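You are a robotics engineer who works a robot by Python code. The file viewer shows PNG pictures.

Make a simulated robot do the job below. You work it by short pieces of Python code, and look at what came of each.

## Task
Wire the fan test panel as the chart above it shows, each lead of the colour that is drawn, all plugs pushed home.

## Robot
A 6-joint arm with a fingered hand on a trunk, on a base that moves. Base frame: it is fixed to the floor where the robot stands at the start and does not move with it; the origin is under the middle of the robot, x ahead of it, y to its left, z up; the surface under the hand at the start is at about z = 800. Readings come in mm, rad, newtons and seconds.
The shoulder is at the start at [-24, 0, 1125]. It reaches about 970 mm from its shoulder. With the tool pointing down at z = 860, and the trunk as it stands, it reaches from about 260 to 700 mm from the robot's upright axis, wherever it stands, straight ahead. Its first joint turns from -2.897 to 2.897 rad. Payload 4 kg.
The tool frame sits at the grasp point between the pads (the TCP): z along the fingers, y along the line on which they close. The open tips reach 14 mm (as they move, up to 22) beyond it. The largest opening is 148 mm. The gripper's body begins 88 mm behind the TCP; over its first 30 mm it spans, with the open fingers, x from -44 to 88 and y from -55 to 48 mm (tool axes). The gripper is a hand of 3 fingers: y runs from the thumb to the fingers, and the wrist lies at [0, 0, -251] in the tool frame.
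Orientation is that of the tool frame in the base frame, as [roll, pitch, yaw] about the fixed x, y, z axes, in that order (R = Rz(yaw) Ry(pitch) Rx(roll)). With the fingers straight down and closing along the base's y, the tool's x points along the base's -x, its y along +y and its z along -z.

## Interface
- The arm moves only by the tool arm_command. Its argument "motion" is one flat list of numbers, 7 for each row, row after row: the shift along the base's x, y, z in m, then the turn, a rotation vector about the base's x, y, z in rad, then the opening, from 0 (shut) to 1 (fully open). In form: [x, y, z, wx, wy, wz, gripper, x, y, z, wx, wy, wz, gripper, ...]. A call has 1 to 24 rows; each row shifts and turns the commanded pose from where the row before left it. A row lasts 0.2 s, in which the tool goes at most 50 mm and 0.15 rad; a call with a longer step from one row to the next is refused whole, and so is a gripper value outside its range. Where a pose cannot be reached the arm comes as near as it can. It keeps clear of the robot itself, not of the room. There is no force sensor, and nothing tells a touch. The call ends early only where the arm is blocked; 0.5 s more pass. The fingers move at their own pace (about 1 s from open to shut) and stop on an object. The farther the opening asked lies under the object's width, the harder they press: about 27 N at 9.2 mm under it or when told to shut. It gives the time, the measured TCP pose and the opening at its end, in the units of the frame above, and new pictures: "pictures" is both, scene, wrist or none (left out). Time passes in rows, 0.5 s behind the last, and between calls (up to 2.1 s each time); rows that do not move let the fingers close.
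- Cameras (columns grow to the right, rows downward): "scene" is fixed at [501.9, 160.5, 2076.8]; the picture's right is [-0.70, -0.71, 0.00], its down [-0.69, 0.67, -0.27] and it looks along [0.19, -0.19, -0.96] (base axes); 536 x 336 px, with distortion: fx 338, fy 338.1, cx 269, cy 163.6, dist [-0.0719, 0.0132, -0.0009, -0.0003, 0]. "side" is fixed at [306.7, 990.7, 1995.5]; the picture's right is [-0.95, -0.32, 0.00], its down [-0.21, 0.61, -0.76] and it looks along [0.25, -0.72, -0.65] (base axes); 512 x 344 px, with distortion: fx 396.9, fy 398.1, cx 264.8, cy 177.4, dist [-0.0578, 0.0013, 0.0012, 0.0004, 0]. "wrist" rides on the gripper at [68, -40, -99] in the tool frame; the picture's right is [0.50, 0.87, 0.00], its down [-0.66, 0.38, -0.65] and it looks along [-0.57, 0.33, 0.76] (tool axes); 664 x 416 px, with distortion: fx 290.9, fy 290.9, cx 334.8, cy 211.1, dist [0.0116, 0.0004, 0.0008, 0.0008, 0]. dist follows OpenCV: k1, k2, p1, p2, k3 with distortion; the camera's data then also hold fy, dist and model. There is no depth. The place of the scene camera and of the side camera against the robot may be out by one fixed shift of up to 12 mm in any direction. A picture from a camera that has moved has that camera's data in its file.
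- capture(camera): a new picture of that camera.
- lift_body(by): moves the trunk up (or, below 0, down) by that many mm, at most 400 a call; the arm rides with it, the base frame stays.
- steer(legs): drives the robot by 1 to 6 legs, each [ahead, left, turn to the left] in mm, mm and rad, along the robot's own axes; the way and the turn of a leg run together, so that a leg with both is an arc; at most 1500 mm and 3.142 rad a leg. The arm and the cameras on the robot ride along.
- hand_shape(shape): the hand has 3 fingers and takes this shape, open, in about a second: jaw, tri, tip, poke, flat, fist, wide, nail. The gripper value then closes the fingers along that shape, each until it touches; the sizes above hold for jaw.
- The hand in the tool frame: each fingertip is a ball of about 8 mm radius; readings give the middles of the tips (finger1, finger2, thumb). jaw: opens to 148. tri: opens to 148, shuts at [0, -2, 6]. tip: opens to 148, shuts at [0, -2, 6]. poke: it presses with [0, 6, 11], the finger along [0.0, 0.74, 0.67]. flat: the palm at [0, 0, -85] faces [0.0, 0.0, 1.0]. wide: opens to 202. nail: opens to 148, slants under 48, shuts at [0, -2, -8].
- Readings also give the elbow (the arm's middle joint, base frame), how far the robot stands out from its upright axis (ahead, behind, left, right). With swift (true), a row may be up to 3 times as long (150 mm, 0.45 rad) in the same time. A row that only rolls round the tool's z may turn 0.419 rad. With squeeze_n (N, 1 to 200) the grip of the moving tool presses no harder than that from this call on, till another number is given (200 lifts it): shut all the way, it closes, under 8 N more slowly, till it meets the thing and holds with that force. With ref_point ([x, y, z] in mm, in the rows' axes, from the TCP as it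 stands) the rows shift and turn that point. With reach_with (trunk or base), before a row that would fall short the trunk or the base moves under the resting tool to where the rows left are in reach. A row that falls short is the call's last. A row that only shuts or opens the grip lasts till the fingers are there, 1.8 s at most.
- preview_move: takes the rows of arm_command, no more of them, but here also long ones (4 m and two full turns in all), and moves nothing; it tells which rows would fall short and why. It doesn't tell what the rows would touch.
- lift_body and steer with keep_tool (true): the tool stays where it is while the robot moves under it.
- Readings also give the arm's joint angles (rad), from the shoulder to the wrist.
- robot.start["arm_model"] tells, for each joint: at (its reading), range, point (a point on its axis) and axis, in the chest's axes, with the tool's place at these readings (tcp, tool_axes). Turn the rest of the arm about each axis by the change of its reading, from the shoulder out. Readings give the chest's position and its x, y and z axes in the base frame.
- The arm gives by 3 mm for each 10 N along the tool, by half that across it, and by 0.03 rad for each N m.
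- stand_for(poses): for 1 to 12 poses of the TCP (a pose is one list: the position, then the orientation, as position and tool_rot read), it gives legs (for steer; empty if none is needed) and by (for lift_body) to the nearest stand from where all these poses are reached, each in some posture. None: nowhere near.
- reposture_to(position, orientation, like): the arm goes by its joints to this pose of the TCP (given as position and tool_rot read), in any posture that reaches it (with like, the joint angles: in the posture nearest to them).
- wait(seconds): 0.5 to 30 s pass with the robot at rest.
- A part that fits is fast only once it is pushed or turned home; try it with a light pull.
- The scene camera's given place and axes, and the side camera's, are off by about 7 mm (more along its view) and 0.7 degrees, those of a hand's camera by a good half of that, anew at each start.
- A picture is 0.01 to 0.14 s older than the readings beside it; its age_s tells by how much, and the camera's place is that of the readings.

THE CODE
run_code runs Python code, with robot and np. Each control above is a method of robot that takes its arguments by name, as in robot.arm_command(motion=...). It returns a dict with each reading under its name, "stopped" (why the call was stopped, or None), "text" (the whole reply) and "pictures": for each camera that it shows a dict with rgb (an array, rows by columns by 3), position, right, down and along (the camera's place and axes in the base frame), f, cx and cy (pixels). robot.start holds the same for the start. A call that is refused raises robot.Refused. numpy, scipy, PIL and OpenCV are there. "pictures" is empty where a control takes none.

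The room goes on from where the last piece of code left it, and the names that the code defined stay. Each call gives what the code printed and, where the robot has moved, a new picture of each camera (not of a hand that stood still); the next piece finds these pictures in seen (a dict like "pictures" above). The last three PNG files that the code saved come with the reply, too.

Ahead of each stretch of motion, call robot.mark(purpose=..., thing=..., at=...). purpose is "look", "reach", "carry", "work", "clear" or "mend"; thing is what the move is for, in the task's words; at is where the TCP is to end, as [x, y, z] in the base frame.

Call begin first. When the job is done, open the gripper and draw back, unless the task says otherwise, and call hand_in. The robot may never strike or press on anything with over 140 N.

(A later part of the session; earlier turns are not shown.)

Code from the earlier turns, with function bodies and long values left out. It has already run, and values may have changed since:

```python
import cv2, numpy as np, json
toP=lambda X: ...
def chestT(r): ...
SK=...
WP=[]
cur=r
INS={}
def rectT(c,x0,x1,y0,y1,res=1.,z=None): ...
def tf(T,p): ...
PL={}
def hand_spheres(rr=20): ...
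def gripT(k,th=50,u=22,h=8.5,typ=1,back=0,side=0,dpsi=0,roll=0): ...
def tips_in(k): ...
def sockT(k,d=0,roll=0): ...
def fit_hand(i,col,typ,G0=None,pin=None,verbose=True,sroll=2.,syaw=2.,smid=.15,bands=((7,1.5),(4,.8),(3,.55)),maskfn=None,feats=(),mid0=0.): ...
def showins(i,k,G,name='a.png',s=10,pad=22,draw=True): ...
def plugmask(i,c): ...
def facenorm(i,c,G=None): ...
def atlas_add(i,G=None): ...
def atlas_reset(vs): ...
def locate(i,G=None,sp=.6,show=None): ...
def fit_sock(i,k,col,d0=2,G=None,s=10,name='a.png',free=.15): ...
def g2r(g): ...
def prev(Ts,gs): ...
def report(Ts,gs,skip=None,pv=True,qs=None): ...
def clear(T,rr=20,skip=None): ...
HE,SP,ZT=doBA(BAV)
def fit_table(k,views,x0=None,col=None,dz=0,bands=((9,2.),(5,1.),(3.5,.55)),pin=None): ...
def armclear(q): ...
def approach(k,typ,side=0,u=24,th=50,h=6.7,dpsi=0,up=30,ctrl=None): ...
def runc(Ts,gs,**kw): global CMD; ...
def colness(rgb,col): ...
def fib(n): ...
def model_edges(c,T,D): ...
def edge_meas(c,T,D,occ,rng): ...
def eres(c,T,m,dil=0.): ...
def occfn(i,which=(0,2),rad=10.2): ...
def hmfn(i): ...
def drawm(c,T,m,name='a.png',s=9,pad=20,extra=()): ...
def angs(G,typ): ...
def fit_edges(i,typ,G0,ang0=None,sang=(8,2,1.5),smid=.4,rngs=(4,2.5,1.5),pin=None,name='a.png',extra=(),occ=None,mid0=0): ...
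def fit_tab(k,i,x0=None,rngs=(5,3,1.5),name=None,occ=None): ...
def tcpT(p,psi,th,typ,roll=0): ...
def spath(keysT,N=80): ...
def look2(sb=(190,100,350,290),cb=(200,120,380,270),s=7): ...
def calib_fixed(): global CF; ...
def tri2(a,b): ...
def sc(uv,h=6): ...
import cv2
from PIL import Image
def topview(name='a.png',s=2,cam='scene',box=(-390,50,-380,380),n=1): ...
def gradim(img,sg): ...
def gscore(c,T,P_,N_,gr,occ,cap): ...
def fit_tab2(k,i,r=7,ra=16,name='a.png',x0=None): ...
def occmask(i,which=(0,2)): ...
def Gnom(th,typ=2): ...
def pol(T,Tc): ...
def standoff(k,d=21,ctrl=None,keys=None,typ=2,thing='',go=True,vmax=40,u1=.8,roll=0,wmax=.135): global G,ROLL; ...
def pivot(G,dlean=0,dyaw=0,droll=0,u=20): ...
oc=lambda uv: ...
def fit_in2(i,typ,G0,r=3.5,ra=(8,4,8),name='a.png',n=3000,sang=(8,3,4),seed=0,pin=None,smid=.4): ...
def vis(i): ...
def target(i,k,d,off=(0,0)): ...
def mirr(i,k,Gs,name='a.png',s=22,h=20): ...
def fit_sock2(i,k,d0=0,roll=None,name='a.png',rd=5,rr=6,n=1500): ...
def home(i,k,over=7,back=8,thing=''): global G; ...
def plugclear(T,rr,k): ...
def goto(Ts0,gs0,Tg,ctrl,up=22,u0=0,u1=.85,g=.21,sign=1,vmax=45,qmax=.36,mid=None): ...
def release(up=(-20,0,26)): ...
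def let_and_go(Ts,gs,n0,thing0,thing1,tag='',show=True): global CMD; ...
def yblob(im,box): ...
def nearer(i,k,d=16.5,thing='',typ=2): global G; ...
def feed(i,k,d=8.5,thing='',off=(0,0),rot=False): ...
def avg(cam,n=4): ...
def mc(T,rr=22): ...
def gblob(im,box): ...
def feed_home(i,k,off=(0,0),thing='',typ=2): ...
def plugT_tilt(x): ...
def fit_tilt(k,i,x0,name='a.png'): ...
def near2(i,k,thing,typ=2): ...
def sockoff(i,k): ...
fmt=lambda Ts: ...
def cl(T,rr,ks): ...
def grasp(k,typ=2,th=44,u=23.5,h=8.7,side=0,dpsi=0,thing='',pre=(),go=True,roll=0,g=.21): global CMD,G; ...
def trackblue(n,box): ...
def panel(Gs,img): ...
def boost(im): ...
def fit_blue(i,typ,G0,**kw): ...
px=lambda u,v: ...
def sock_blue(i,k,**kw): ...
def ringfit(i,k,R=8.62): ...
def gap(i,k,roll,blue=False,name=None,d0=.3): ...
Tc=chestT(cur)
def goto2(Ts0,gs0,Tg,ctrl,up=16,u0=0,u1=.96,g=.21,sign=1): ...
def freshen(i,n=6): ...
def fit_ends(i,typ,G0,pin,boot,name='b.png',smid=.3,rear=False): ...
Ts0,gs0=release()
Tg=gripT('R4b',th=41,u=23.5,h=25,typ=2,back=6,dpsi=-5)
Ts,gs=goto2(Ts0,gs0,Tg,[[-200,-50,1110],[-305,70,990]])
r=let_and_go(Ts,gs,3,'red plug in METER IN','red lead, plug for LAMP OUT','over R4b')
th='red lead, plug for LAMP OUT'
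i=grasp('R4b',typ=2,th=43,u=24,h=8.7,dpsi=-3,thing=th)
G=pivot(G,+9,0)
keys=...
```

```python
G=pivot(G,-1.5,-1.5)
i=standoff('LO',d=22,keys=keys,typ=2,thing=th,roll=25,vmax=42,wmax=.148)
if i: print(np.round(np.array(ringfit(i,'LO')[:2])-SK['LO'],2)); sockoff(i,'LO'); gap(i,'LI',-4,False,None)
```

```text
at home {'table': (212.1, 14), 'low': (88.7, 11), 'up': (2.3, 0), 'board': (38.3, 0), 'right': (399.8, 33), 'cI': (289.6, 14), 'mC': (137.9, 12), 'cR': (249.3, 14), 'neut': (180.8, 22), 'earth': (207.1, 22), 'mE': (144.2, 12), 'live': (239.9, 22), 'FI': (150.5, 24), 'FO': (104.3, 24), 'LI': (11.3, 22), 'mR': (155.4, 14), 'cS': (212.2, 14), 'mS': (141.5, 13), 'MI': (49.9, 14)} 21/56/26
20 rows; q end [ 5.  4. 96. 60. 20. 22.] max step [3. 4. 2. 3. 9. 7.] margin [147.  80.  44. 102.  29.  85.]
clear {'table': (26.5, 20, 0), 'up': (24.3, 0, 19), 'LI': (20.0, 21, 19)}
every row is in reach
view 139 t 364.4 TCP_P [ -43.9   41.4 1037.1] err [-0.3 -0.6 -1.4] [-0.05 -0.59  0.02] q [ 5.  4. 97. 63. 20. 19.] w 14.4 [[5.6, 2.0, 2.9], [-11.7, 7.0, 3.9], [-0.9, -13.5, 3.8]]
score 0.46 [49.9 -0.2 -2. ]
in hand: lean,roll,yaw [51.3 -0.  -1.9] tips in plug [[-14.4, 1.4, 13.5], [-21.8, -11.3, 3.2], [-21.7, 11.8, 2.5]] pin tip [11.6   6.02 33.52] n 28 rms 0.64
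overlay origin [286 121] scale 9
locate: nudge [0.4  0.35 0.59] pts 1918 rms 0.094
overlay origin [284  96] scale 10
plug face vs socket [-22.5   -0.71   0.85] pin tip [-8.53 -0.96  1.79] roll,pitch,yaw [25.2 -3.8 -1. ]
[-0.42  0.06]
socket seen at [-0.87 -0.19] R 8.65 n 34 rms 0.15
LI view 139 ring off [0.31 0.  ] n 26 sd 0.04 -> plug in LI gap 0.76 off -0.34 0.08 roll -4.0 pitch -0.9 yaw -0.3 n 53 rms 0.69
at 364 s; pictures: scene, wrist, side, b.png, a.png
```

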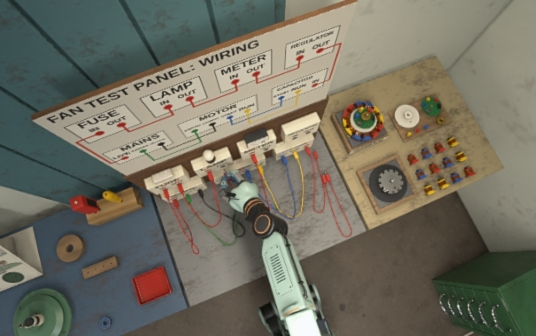

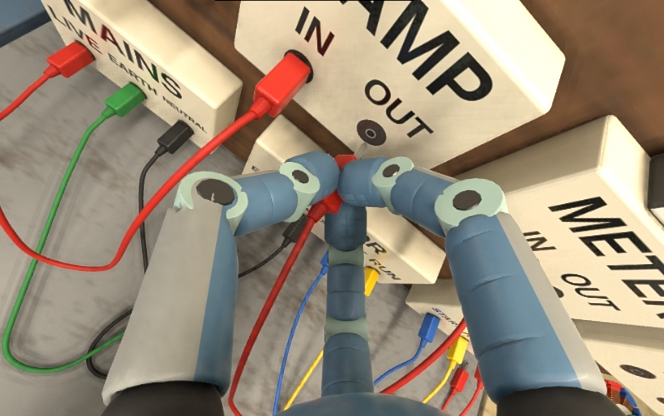

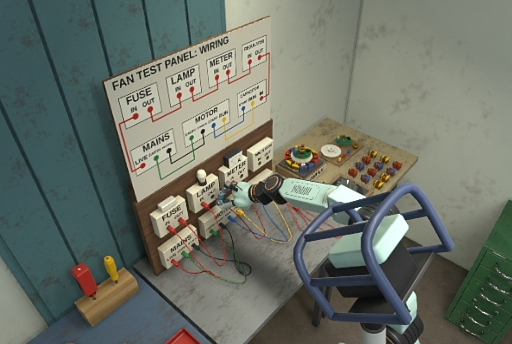

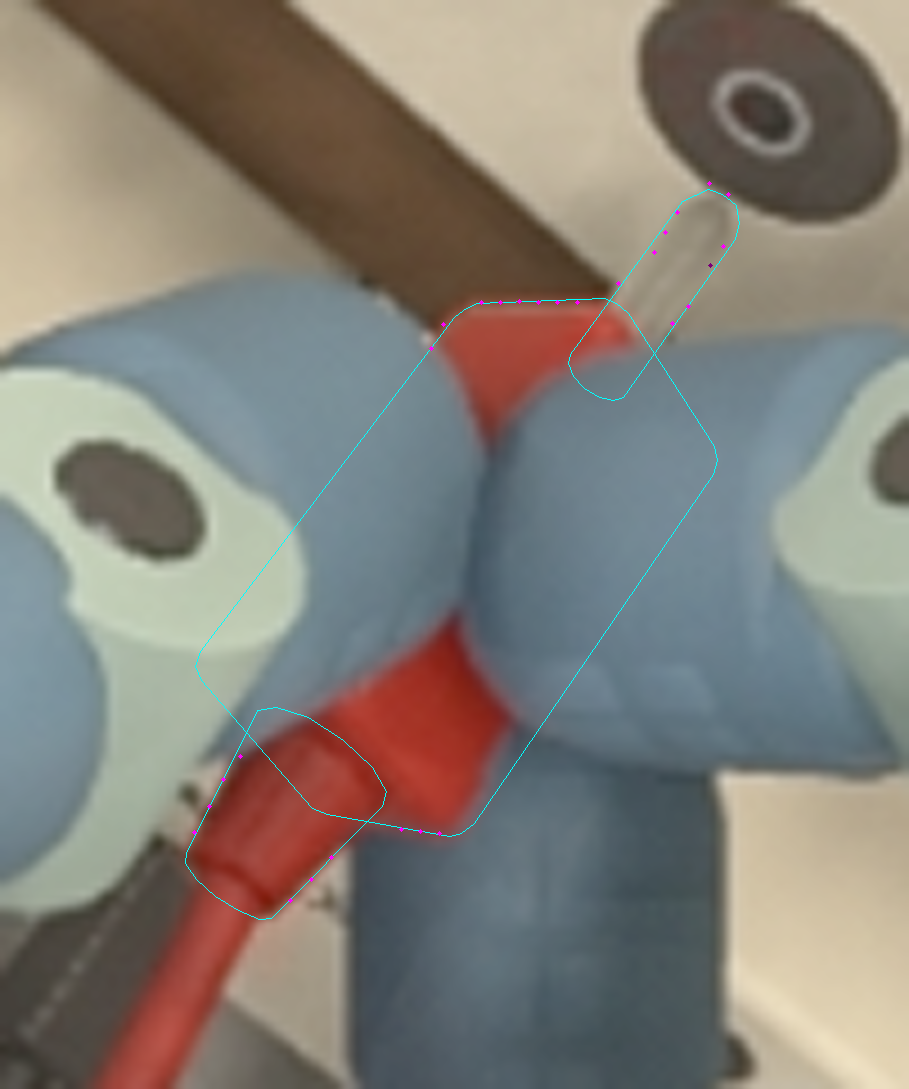

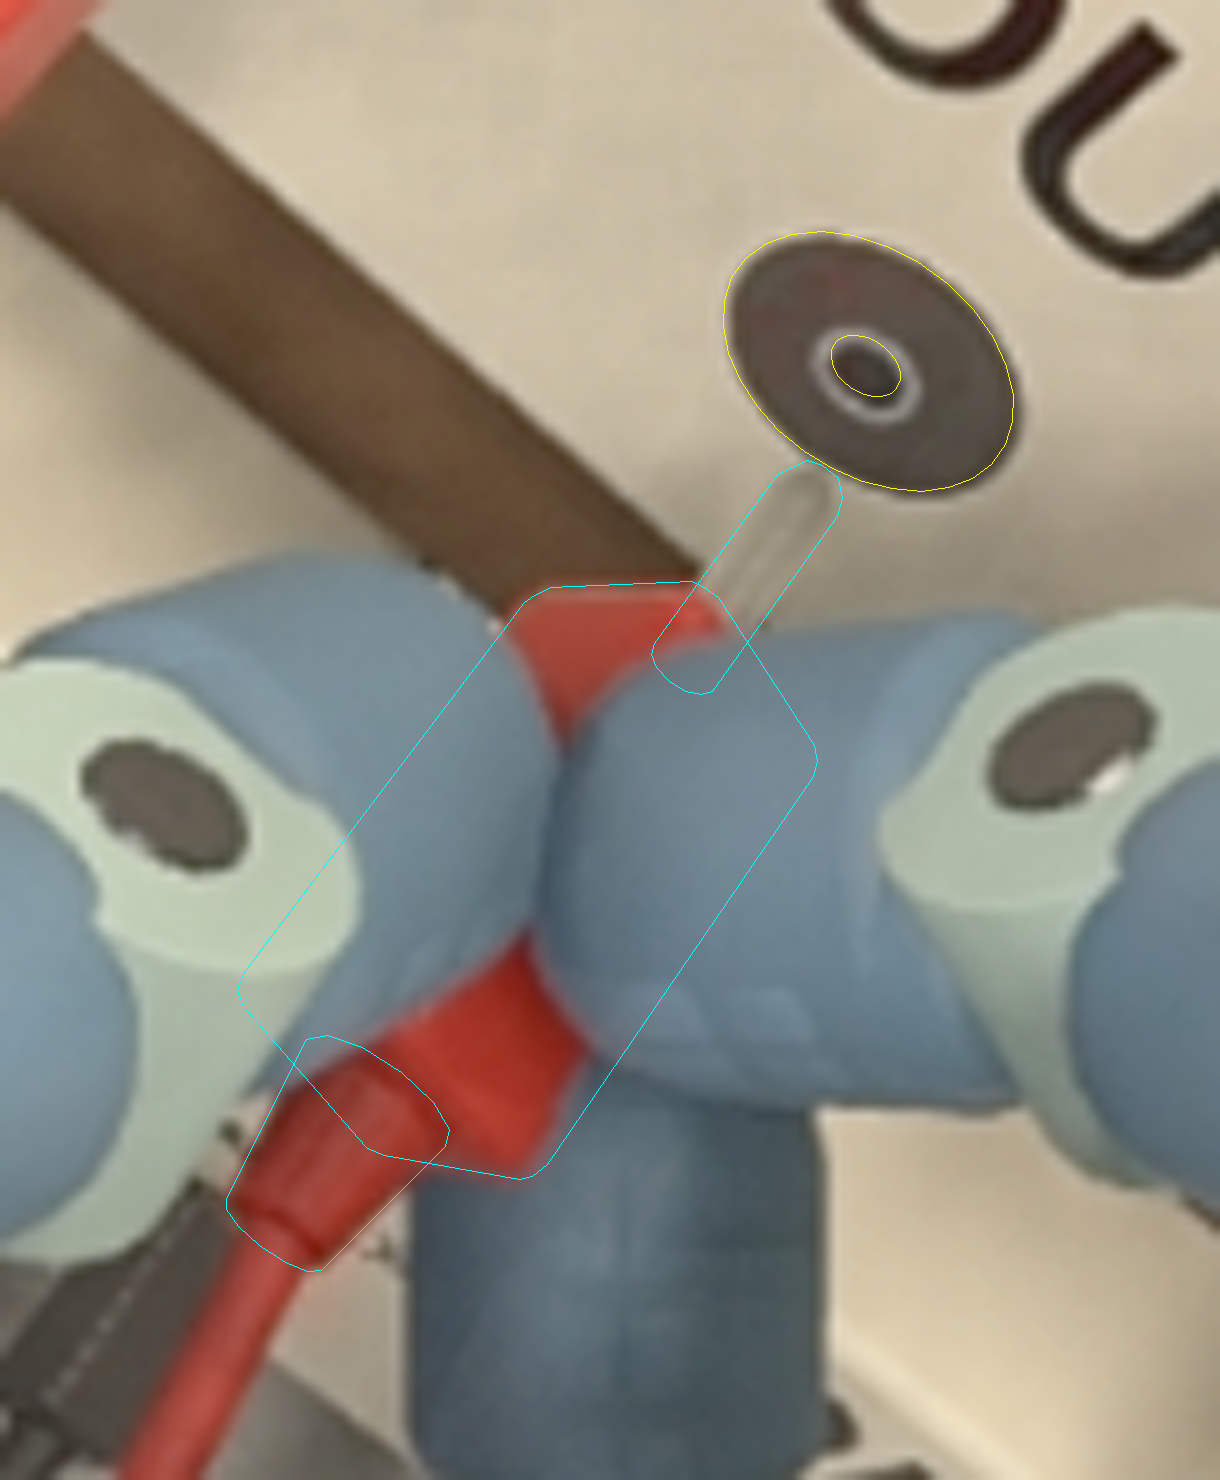

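```python
for j,k,ro in ((92,'FI',0),(93,'FI',0),(124,'mC',25),(125,'mC',25),(127,'mC',25),(127,'mE',0),(139,'LI',-4)):
    try: gap(j,k,ro,False,None)
    except Exception as e: print(k,j,e)
atlas_add(i,G)
SK['LO']=(SK['LO'][0]-.6,SK['LO'][1]-.05)
G=pivot(G,2,.3); Gp=G.copy()
i=near2(i,'LO',th,2); print(np.round(np.array(ringfit(i,'LO')[:2])-SK['LO'],2))
```

```text
FI view 92 ring off [ 0.01 -0.  ] n 29 sd 0.10 -> plug in FI gap 0.69 off 0.20 0.12 roll 0.1 pitch -0.9 yaw 1.1 n 54 rms 0.66
FI view 93 ring off [-0.06 -0.05] n 27 sd 0.05 -> plug in FI gap 0.67 off 0.19 0.10 roll -0.3 pitch -0.9 yaw 0.9 n 51 rms 0.69
mC view 124 ring off [ 0.05 -0.33] n 70 sd 0.29 -> plug in mC gap 0.28 off 0.33 -0.10 roll 22.4 pitch -0.5 yaw -0.3 n 37 rms 0.43
mC view 125 ring off [ 0.1  -0.24] n 69 sd 0.23 -> plug in mC gap 0.29 off 0.30 -0.10 roll 22.4 pitch -0.5 yaw -0.3 n 36 rms 0.46
mC view 127 ring off [ 0.09 -0.28] n 68 sd 0.30 -> plug in mC gap 0.07 off 0.29 -0.11 roll 22.8 pitch -0.7 yaw -0.3 n 37 rms 0.54
mE view 127 ring off [-0.11 -0.09] n 43 sd 0.06 -> plug in mE gap -0.00 off 0.01 -0.16 roll -19.8 pitch -1.3 yaw -0.9 n 54 rms 0.80
LI view 139 ring off [0.31 0.  ] n 26 sd 0.04 -> plug in LI gap 0.76 off -0.34 0.08 roll -4.0 pitch -0.9 yaw -0.3 n 53 rms 0.69
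2 rows; q end [ 4.  5. 93. 50. 22. 32.] max step [0. 1. 2. 8. 1. 9.] margin [160.  89.  52. 109.  93. 140.]
clear {'up': (17.7, 0, 1), 'LI': (17.1, 22, 1)}
every row is in reach
view 140 t 365.3 TCP_P [ -36.8   41.8 1039.4] err [0.4 0.1 0.4] [-0.01 -0.69 -0.36] q [ 4.  5. 94. 52. 21. 30.] w 14.4 [[5.6, 2.0, 2.9], [-10.5, 6.4, 3.3], [-0.1, -12.0, 4.5]]
locate: nudge [ 0.32 -0.08 -0.26] pts 2915 rms 0.037
score 0.43 [51.2  1.9 -3.1]
in hand: lean,roll,yaw [51.6  2.1 -2.2] tips in plug [[-14.3, 0.8, 13.3], [-21.7, -10.4, 3.4], [-20.1, 10.7, 3.3]] pin tip [11.72  5.75 33.33] n 25 rms 0.61
overlay origin [292 114] scale 9
plug face vs socket [-15.95  -0.19   1.83] pin tip [-1.95 -0.44  2.23] roll,pitch,yaw [22.9 -1.6 -1. ]
with the earlier fit [-1.77 -0.    1.02]
[0.22 0.08]
at 365 s; pictures: scene, wrist, side, a.png, b.png
```

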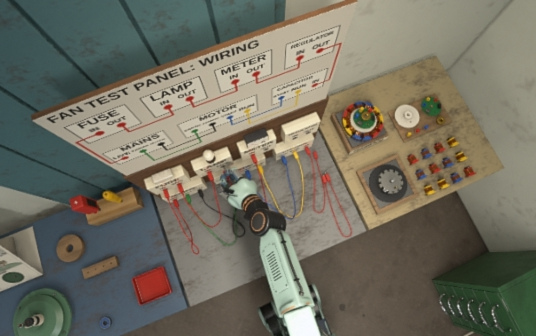

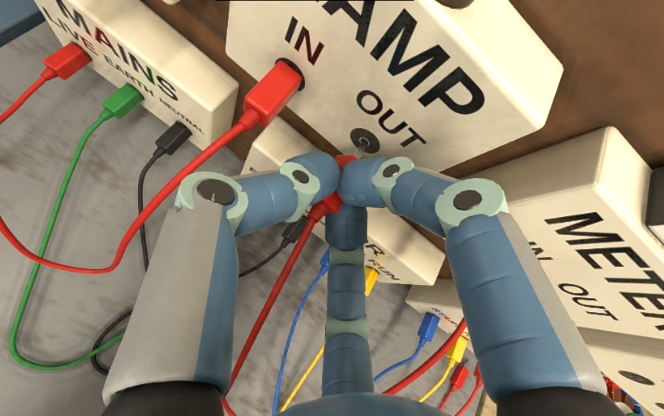

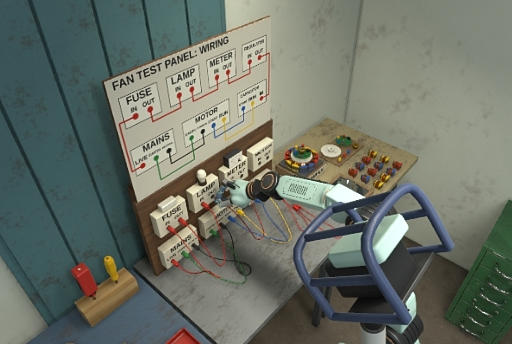

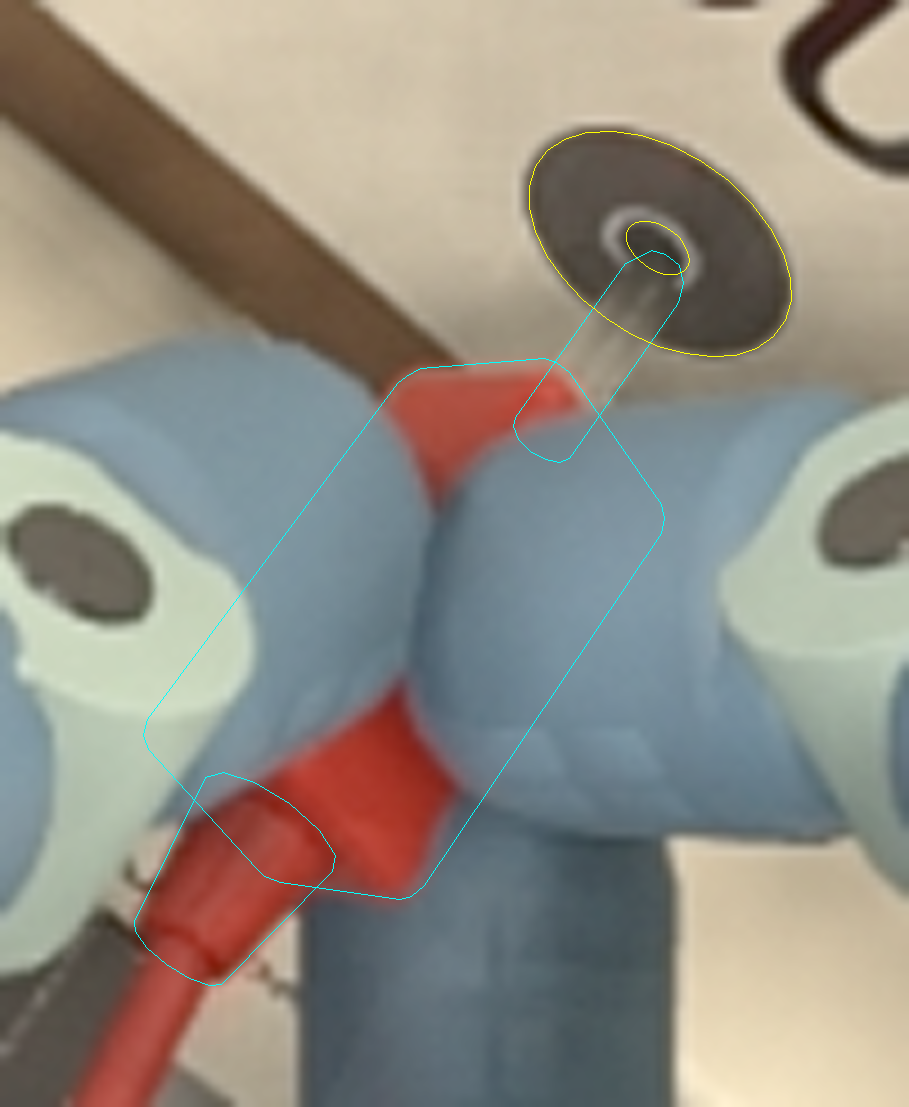

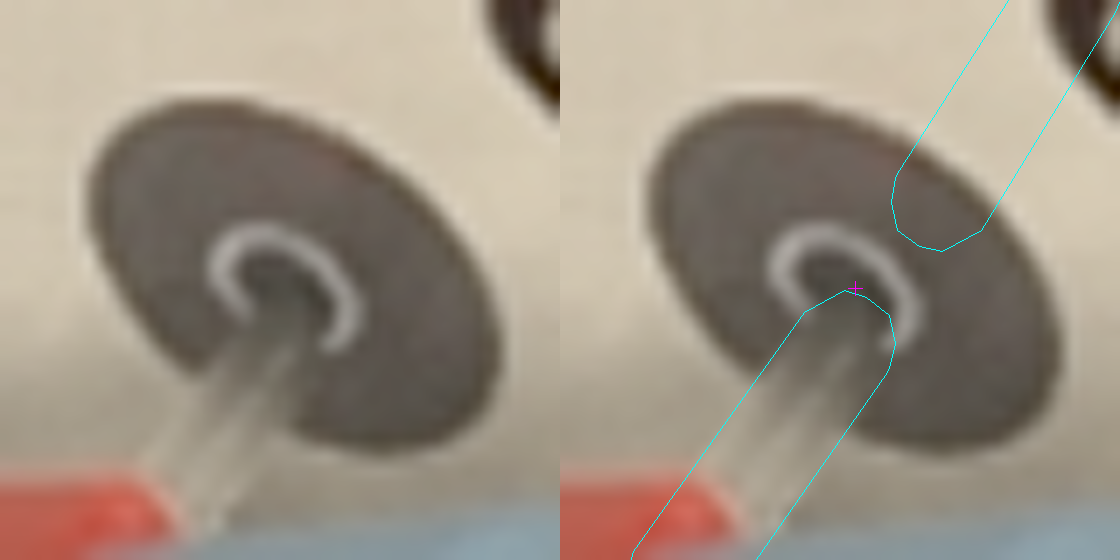

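```python
i=feed_home(i,'LO',(.2,.65),th,2)
if WP[i]['tag'].startswith('home'): gap(i,'LO',24,False,'b.png')
```

```text
4 rows; q end [ 4.  6. 91. 50. 22. 33.] max step [0. 0. 1. 2. 1. 2.] margin [160.  89.  54. 113.  93. 139.]
clear {'up': (10.2, 0, 3), 'LI': (12.3, 22, 3)}
every row is in reach
view 141 t 366.6 TCP_P [ -29.8   41.6 1037.7] err [ 0.  -0.8  0.2] [ 0.02 -0.69 -0.27] q [ 4.  6. 92. 52. 21. 31.] w 14.8 [[4.5, 1.7, 1.5], [-10.5, 6.4, 3.3], [-0.1, -12.0, 4.5]]
locate: nudge [0.73 0.47 0.63] pts 2670 rms 0.043
overlay origin [292 124] scale 9
plug face vs socket [-8.49  0.1   1.04] pin tip [ 5.5  -0.14  1.45] roll,pitch,yaw [23.  -1.7 -1. ]
score 0.45 [50.9  2.8 -1. ]
in hand: lean,roll,yaw [52.3  1.7 -0.7] tips in plug [[-16.0, 0.8, 12.6], [-21.2, -10.4, 2.8], [-20.1, 10.7, 2.5]] pin tip [11.36  6.59 32.9 ] n 25 rms 0.67
lag 0.0 face now [-8.8 -0.6  1.3]
7 rows; q end [ 4.  7. 90. 49. 22. 34.] max step [0. 1. 2. 3. 1. 3.] margin [160.  91.  57. 115.  92. 137.]
clear {'up': (-5.3, 0, 2), 'board': (30.7, 0, 2), 'LI': (10.7, 22, 1)}
every row is in reach
view 142 t 368.4 TCP_P [ -21.3   41.1 1039.4] err [ 1.6 -1.3  1.9] [ 0.1  -0.73 -0.2 ] q [ 4.  7. 90. 51. 22. 32.] w 15.4 [[1.8, 1.8, -1.3], [-10.2, 8.9, 4.7], [-0.1, -12.0, 4.5]]
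locate: nudge [ 0.19  0.42 -0.02] pts 1997 rms 0.052
by the hand [-0.5 -0.3  2.1]
plug in LO gap 0.46 off 0.07 0.06 roll 29.6 pitch -0.1 yaw 0.8 n 19 rms 0.60
overlay origin [286 122] scale 9
LO view 142 ring off [ 0.26 -0.19] n 26 sd 0.10 -> plug in LO gap 0.43 off -0.06 0.15 roll 29.4 pitch 0.1 yaw 0.9 n 19 rms 0.67
overlay origin [286 121] scale 9
at 368 s; pictures: scene, wrist, side, a.png, b.png
```

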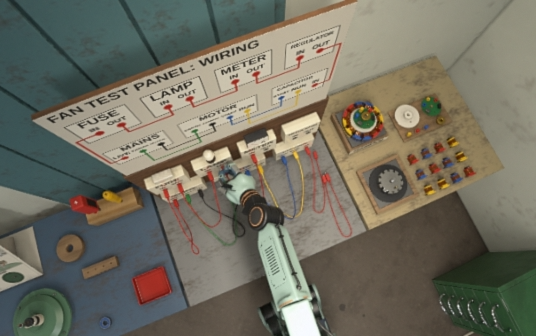

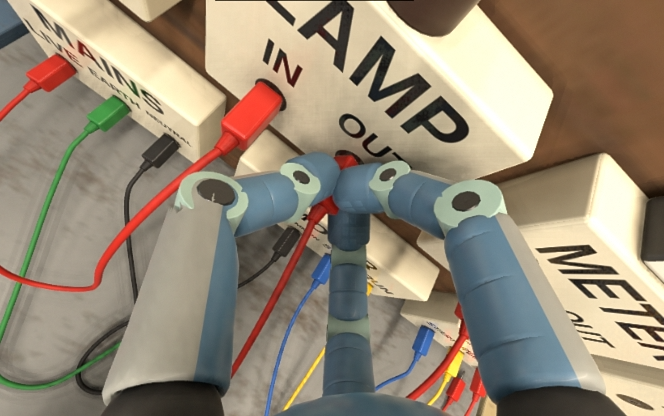

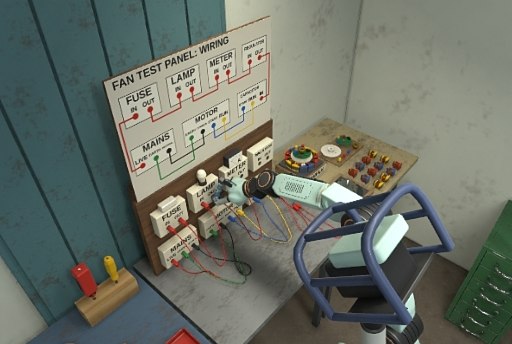

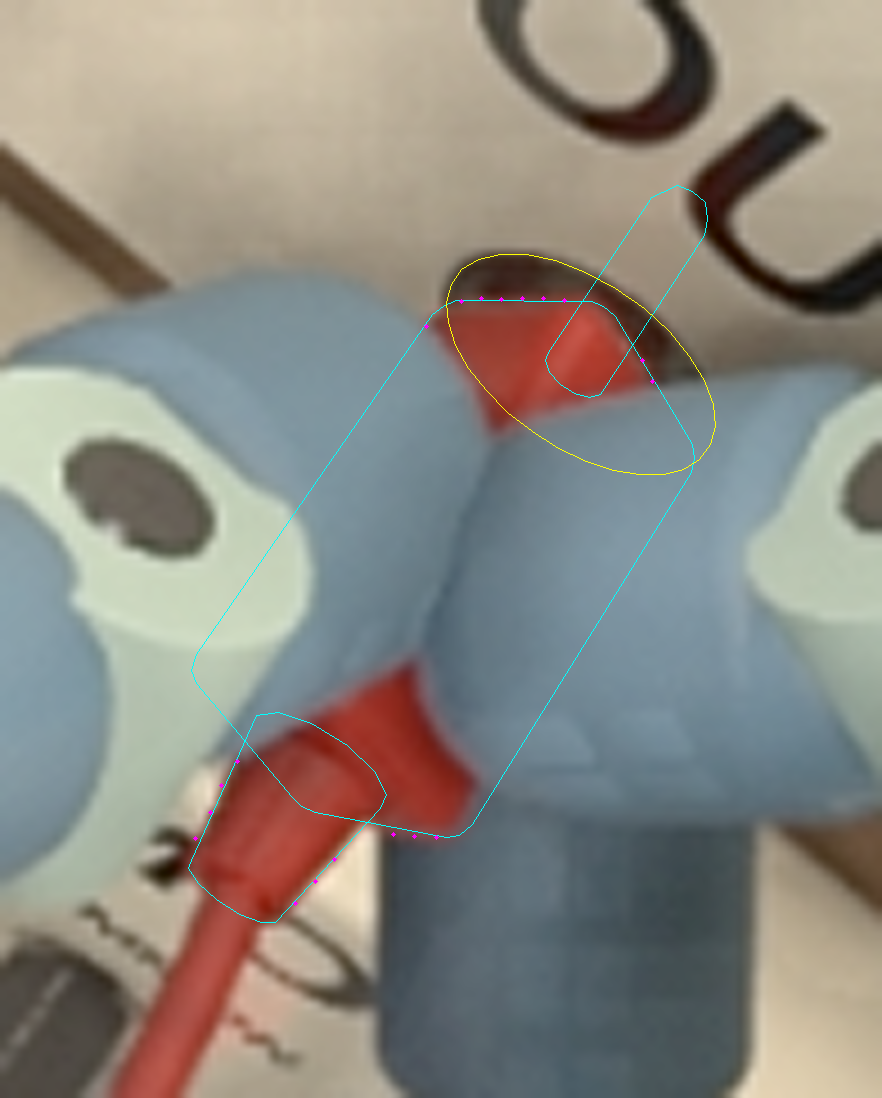

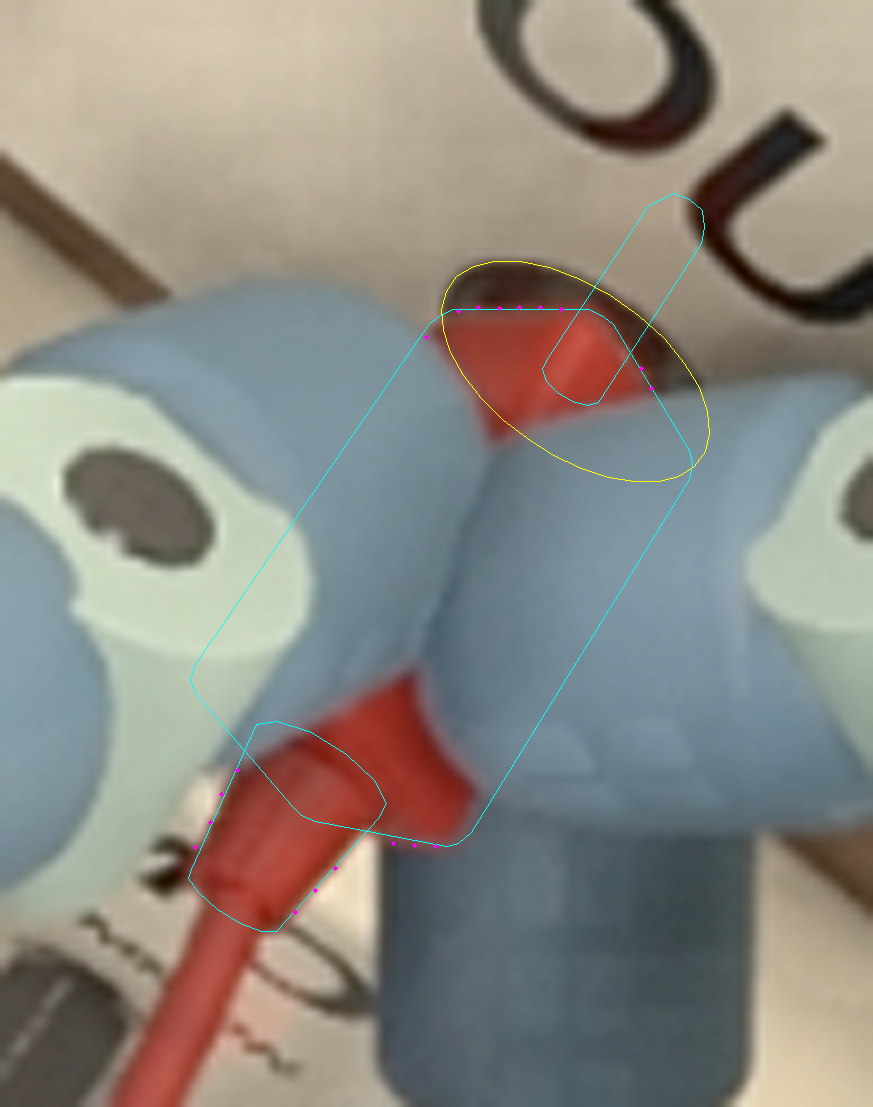

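```python
INS['LO']='R'
topview('a.png',s=3.2,n=8,box=(-380,30,-400,-100))
ims=[WP[119]['cam']['rgb'][220:416,330:530],WP[116]['cam']['rgb'][220:416,330:530]]
Image.fromarray(np.hstack([cv2.resize(x,None,fx=3.5,fy=3.5,interpolation=cv2.INTER_CUBIC) for x in ims])).save('b.png')
PL['R2a']=np.array([-14.,-299.,-15.]); fit_tab2('R2a',116,8,16,name='c.png')
```

```text
score 0.68 [ -13.6 -301.4  -15. ]
R2a [ -13.5 -300.4  -10.4] n 59 rms 0.29
overlay origin [349 239] scale 7
at 368 s; pictures: a.png, b.png, c.png
```

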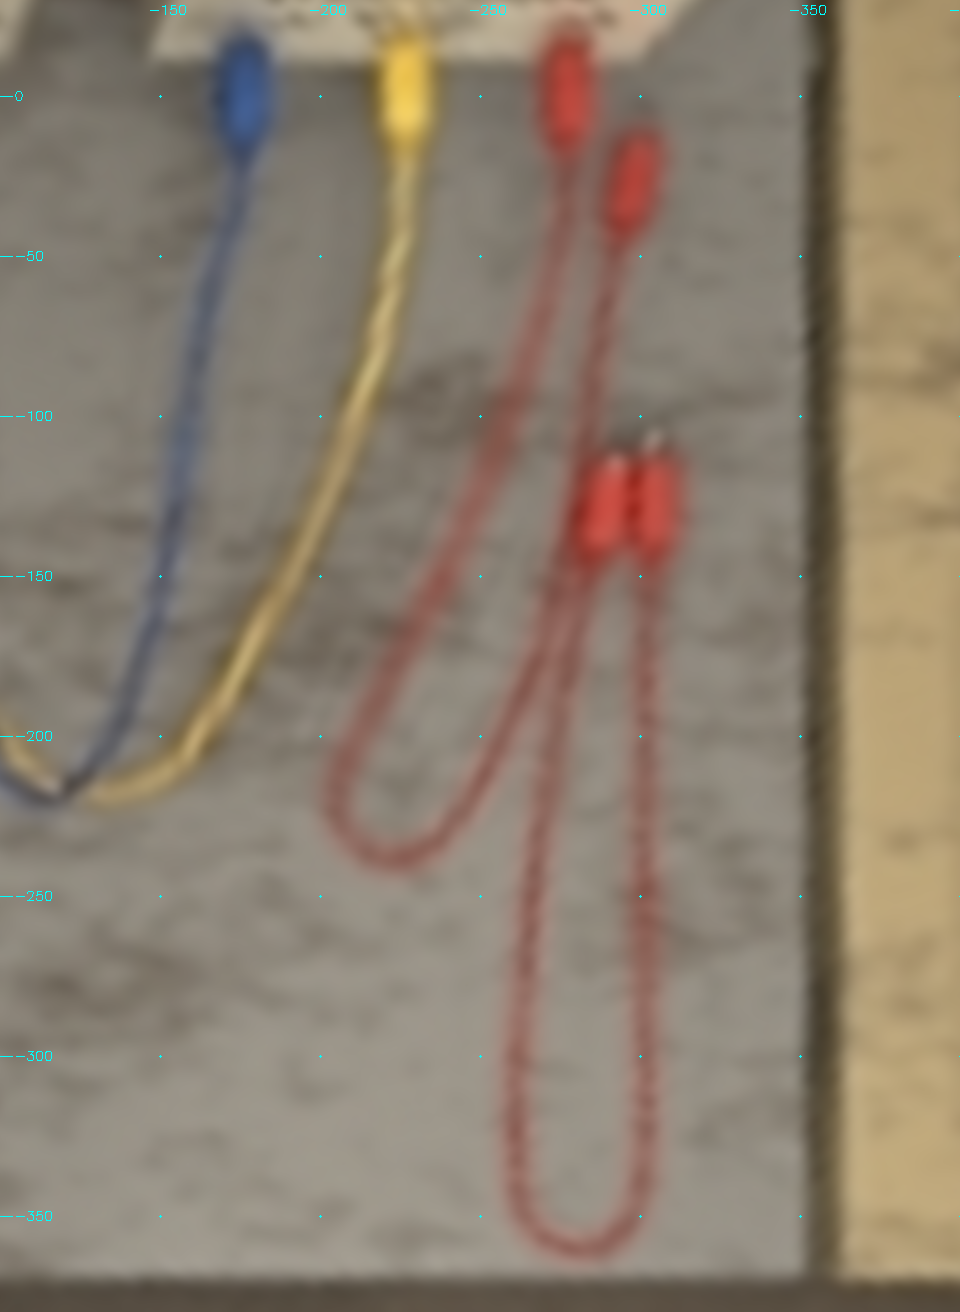

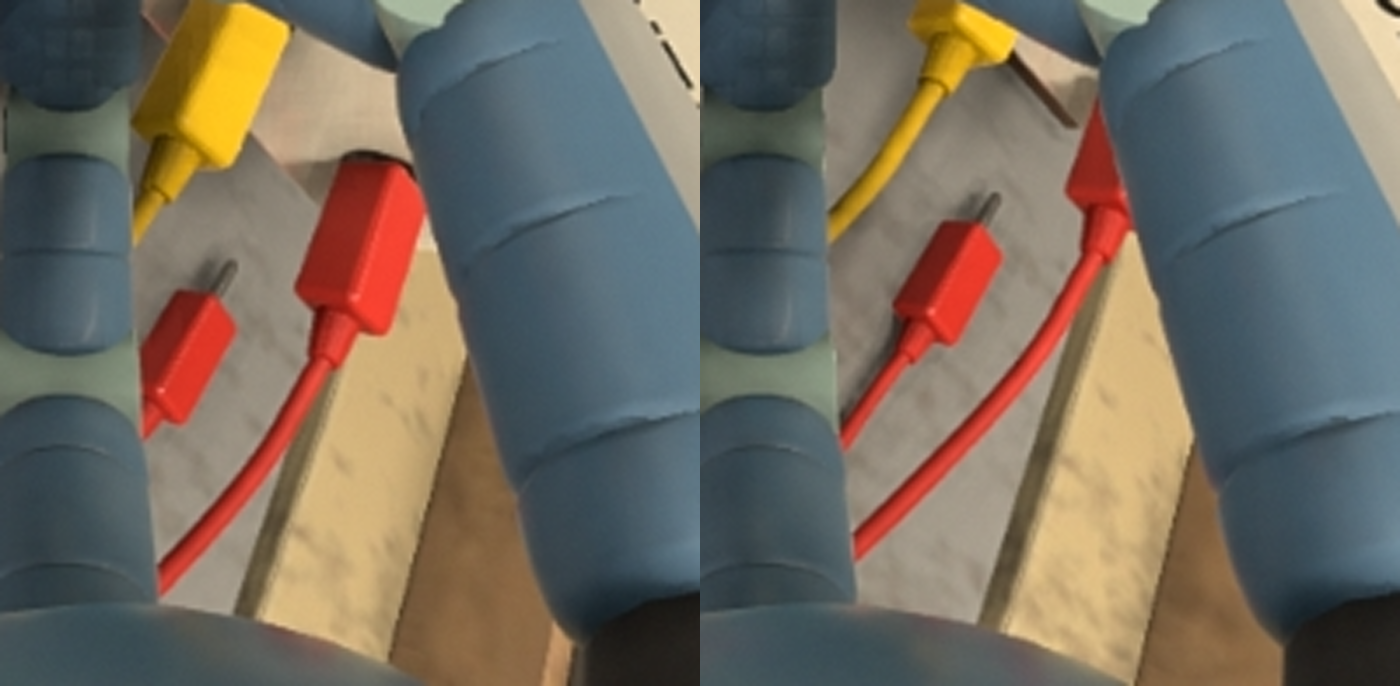

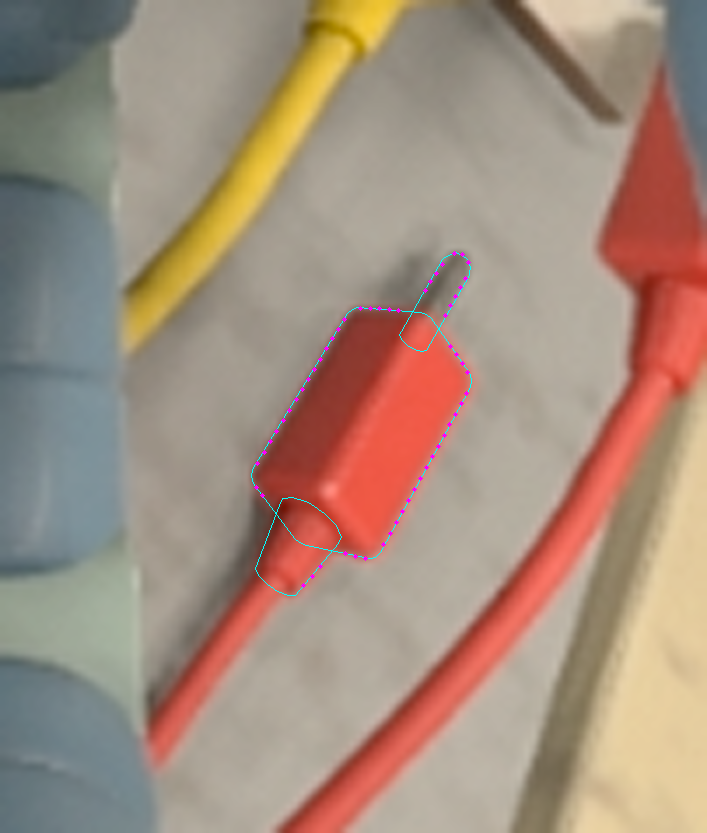

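```python
PL['R1a']=np.array([-113.5,-304.,0.]); PL['R1b']=np.array([-114.,-290.5,-8.])
Tc=chestT(cur)
cordI=np.array([[-36,-263,868],[-48,-262,866],[-60,-261,862],[-70,-259,857],[-80,-256,851],[-90,-254,845],[-100,-251,838],[-115,-247,829],[-130,-242,820],[-145,-237,812],[-160,-231,807]],float)
def cordclear(T,rr,C=cordI):
    S=hand_spheres(rr); p=toP(tf(T,S[:,:3])); d=np.linalg.norm(p[:,None]-C[None],axis=2)-S[:,3:4]-2; j=np.unravel_index(d.argmin(),d.shape); return round(float(d.min()),1),int(j[0]),int(j[1])
for dpsi in (0,6):
    T=gripT('R1b',th=43,u=24,h=8.7,typ=2,dpsi=dpsi,side=2); print('R1b',dpsi,pol(T,Tc),mc(T),cordclear(T,22))
for typ in (2,1):
  for t in (40,46):
    for dpsi in (0,10,18):
        T=gripT('R2a',th=t,u=24,h=8.7,typ=typ,dpsi=dpsi,side=-3); c=clear(T,21); print('R2a',typ,t,dpsi,pol(T,Tc),{k:c[k] for k in ('low','board','right','cI')},cordclear(T,21))
Ts0,gs0=release(); gs0=[.14,.17,.19]
Tg=gripT('R1b',th=43,u=24,h=25,typ=2,back=22,side=9,dpsi=3)
Ts,gs=goto2(Ts0,gs0,Tg,[[-170,-60,1130],[-190,-285,1050]],g=.2)
print(fmt(Ts)); print([pol(T,Tc) for T in Ts]); report(Ts,gs)
```

```text
R1b 0 24/81/-35 ('right', (66.3, 14)) (5.9, 22, 9)
R1b 6 29/79/-38 ('right', (61.6, 14)) (8.3, 22, 9)
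R2a 2 40 0 25/43/9 {'low': (9.9, 2), 'board': (40.7, 2), 'right': (54.5, 14), 'cI': (22.5, 4)} (-6.9, 25, 4)
R2a 2 40 10 33/51/-6 {'low': (7.0, 2), 'board': (40.3, 2), 'right': (46.8, 14), 'cI': (19.0, 3)} (-6.1, 25, 4)
R2a 2 40 18 40/52/-14 {'low': (5.7, 2), 'board': (40.5, 2), 'right': (41.6, 14), 'cI': (16.1, 3)} (-0.8, 25, 5)
R2a 2 46 0 20/67/-15 {'low': (13.0, 2), 'board': (45.0, 0), 'right': (54.9, 14), 'cI': (21.5, 3)} (-4.1, 25, 5)
R2a 2 46 10 30/69/-24 {'low': (11.0, 1), 'board': (44.7, 0), 'right': (46.8, 14), 'cI': (19.0, 3)} (-8.5, 25, 5)
R2a 2 46 18 38/67/-28 {'low': (10.1, 1), 'board': (44.8, 0), 'right': (41.3, 14), 'cI': (16.9, 3)} (0.2, 25, 5)
R2a 1 40 0 25/43/129 {'low': (9.9, 22), 'board': (40.7, 22), 'right': (17.7, 34), 'cI': (22.5, 24)} (-6.9, 15, 4)
R2a 1 40 10 33/51/114 {'low': (7.0, 22), 'board': (40.3, 22), 'right': (11.3, 34), 'cI': (19.0, 23)} (-6.1, 15, 4)
R2a 1 40 18 40/52/106 {'low': (5.7, 22), 'board': (40.5, 22), 'right': (7.6, 34), 'cI': (16.1, 23)} (-0.8, 15, 5)
R2a 1 46 0 20/67/105 {'low': (13.0, 22), 'board': (45.0, 20), 'right': (19.0, 34), 'cI': (21.5, 23)} (-4.1, 15, 5)
R2a 1 46 10 30/69/96 {'low': (11.0, 21), 'board': (44.7, 20), 'right': (10.2, 34), 'cI': (19.0, 23)} (-8.5, 15, 5)
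R2a 1 46 18 38/67/92 {'low': (10.1, 21), 'board': (44.8, 20), 'right': (4.7, 34), 'cI': (16.9, 23)} (0.2, 15, 5)
[[-23, 42, 1037], [-29, 42, 1038], [-49, 31, 1062], [-67, 16, 1072], [-95, -16, 1082], [-119, -52, 1086], [-138, -91, 1082], [-152, -130, 1071], [-162, -168, 1052], [-168, -203, 1027], [-170, -233, 995], [-169, -255, 959], [-164, -270, 918], [-158, -276, 875], [-154, -276, 854], [-154, -276, 843], [-154, -276, 838]]
['22/49/34', '22/49/33', '25/48/35', '25/49/32', '25/51/27', '26/53/21', '26/57/14', '26/60/6', '27/63/-3', '27/67/-11', '27/70/-18', '27/72/-24', '28/75/-29', '28/76/-33', '28/76/-33', '27/79/-36', '27/80/-37']
17 rows; q end [ 37.  18. 106.  80.  27. -37.] max step [5. 5. 4. 3. 3. 8.] margin [126.  74.  37.  84.  87. 135.]
clear {'table': (20.4, 10, 16), 'up': (3.2, 0, 0), 'board': (39.2, 0, 0), 'LI': (10.7, 22, 0), 'LO': (-4.2, 10, 0)}
every row is in reach
at 368 s; pictures: scene, wrist, side
```

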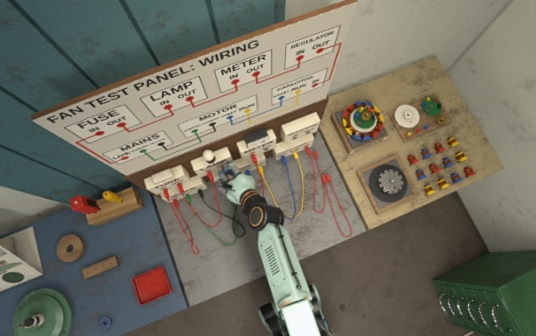

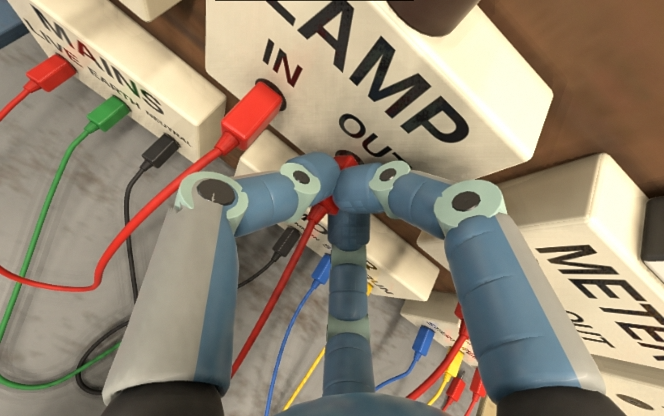

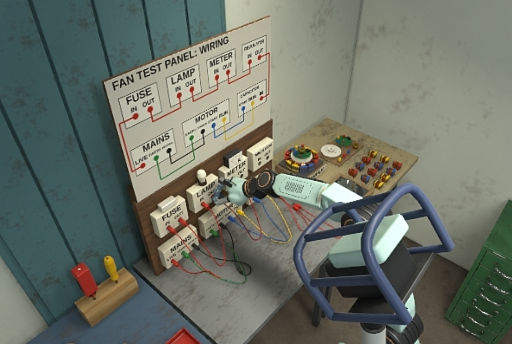

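```python
r=let_and_go(Ts,gs,3,'red plug in LAMP OUT','red lead, plug for REGULATOR IN','over R1')
if r:
    j,i=r; locate(j); gap(j,'LO',26,False,None); locate(i); freshen(i,4); fit_tab2('R1a',i,5,10,name='b.png'); fit_tab2('R1b',i,5,10); print(PL['R1b'],PL['R1a'],tips_in('R1b'))
    c=dict(WP[i]['fit']); rr_,ok=rectT(c,-230,-90,-340,-230,res=1/7,z=ZT+3); Image.fromarray(rr_.astype(np.uint8)).save('c.png')
```

```text
after letting go {'table': (18.6, 10, 14), 'up': (23.6, 0, 0), 'LI': (34.8, 20, 0), 'LO': (18.5, 10, 0)}
17 rows; q end [ 37.  18. 106.  80.  27. -37.] max step [5. 5. 4. 3. 3. 8.] margin [126.  74.  37.  84.  87. 135.]
clear {'table': (20.4, 10, 16), 'up': (3.2, 0, 0), 'board': (39.2, 0, 0), 'LI': (10.7, 22, 0), 'LO': (-4.2, 10, 0)}
every row is in reach
view 143 t 370.0 TCP_P [ -48.    31.8 1060.6] err [ 0.8  0.4 -1.5] [ 0.1  -0.54 -0.09] q [ 6.  3. 93. 50. 24. 33.] w 28.4 [[17.1, 9.5, 5.3], [-18.0, 11.0, 4.3], [0.1, -20.8, 4.7]]
view 144 t 373.2 TCP_P [-154.5 -275.3  837.2] err [-0.2  0.2 -0.6] [-0.16 -0.58  0.17] q [ 37.  18. 106.  83.  27. -40.] w 29.8 [[19.7, 11.0, 6.3], [-18.5, 11.7, 5.8], [-0.2, -22.5, 5.6]]
locate: nudge [-0.01  0.17  1.06] pts 2191 rms 0.058
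LO view 143 ring off [ 0.19 -0.01] n 20 sd 0.05 -> plug in LO gap 0.55 off 0.07 -0.03 roll 23.9 pitch -0.5 yaw 0.6 n 41 rms 0.65
few face points
score 0.31 [-113.  -306.3   -6. ]
R1a [-113.7 -305.2   -1.1] n 23 rms 0.25
overlay origin [304 112] scale 7
score 0.43 [-111.9 -295.    -6. ]
R1b [-112.3 -295.2   -5.1] n 29 rms 0.73
overlay origin [294 100] scale 7
[-112.30635566 -295.23923933   -5.08671412] [-113.72572904 -305.20311691   -1.11655146] [[-23.1  16.5  47.9]
 [-47.   -3.3  25.7]
 [-48.3  35.4  24.9]]
at 373 s; pictures: scene, wrist, side, b.png, a.png, c.png
```

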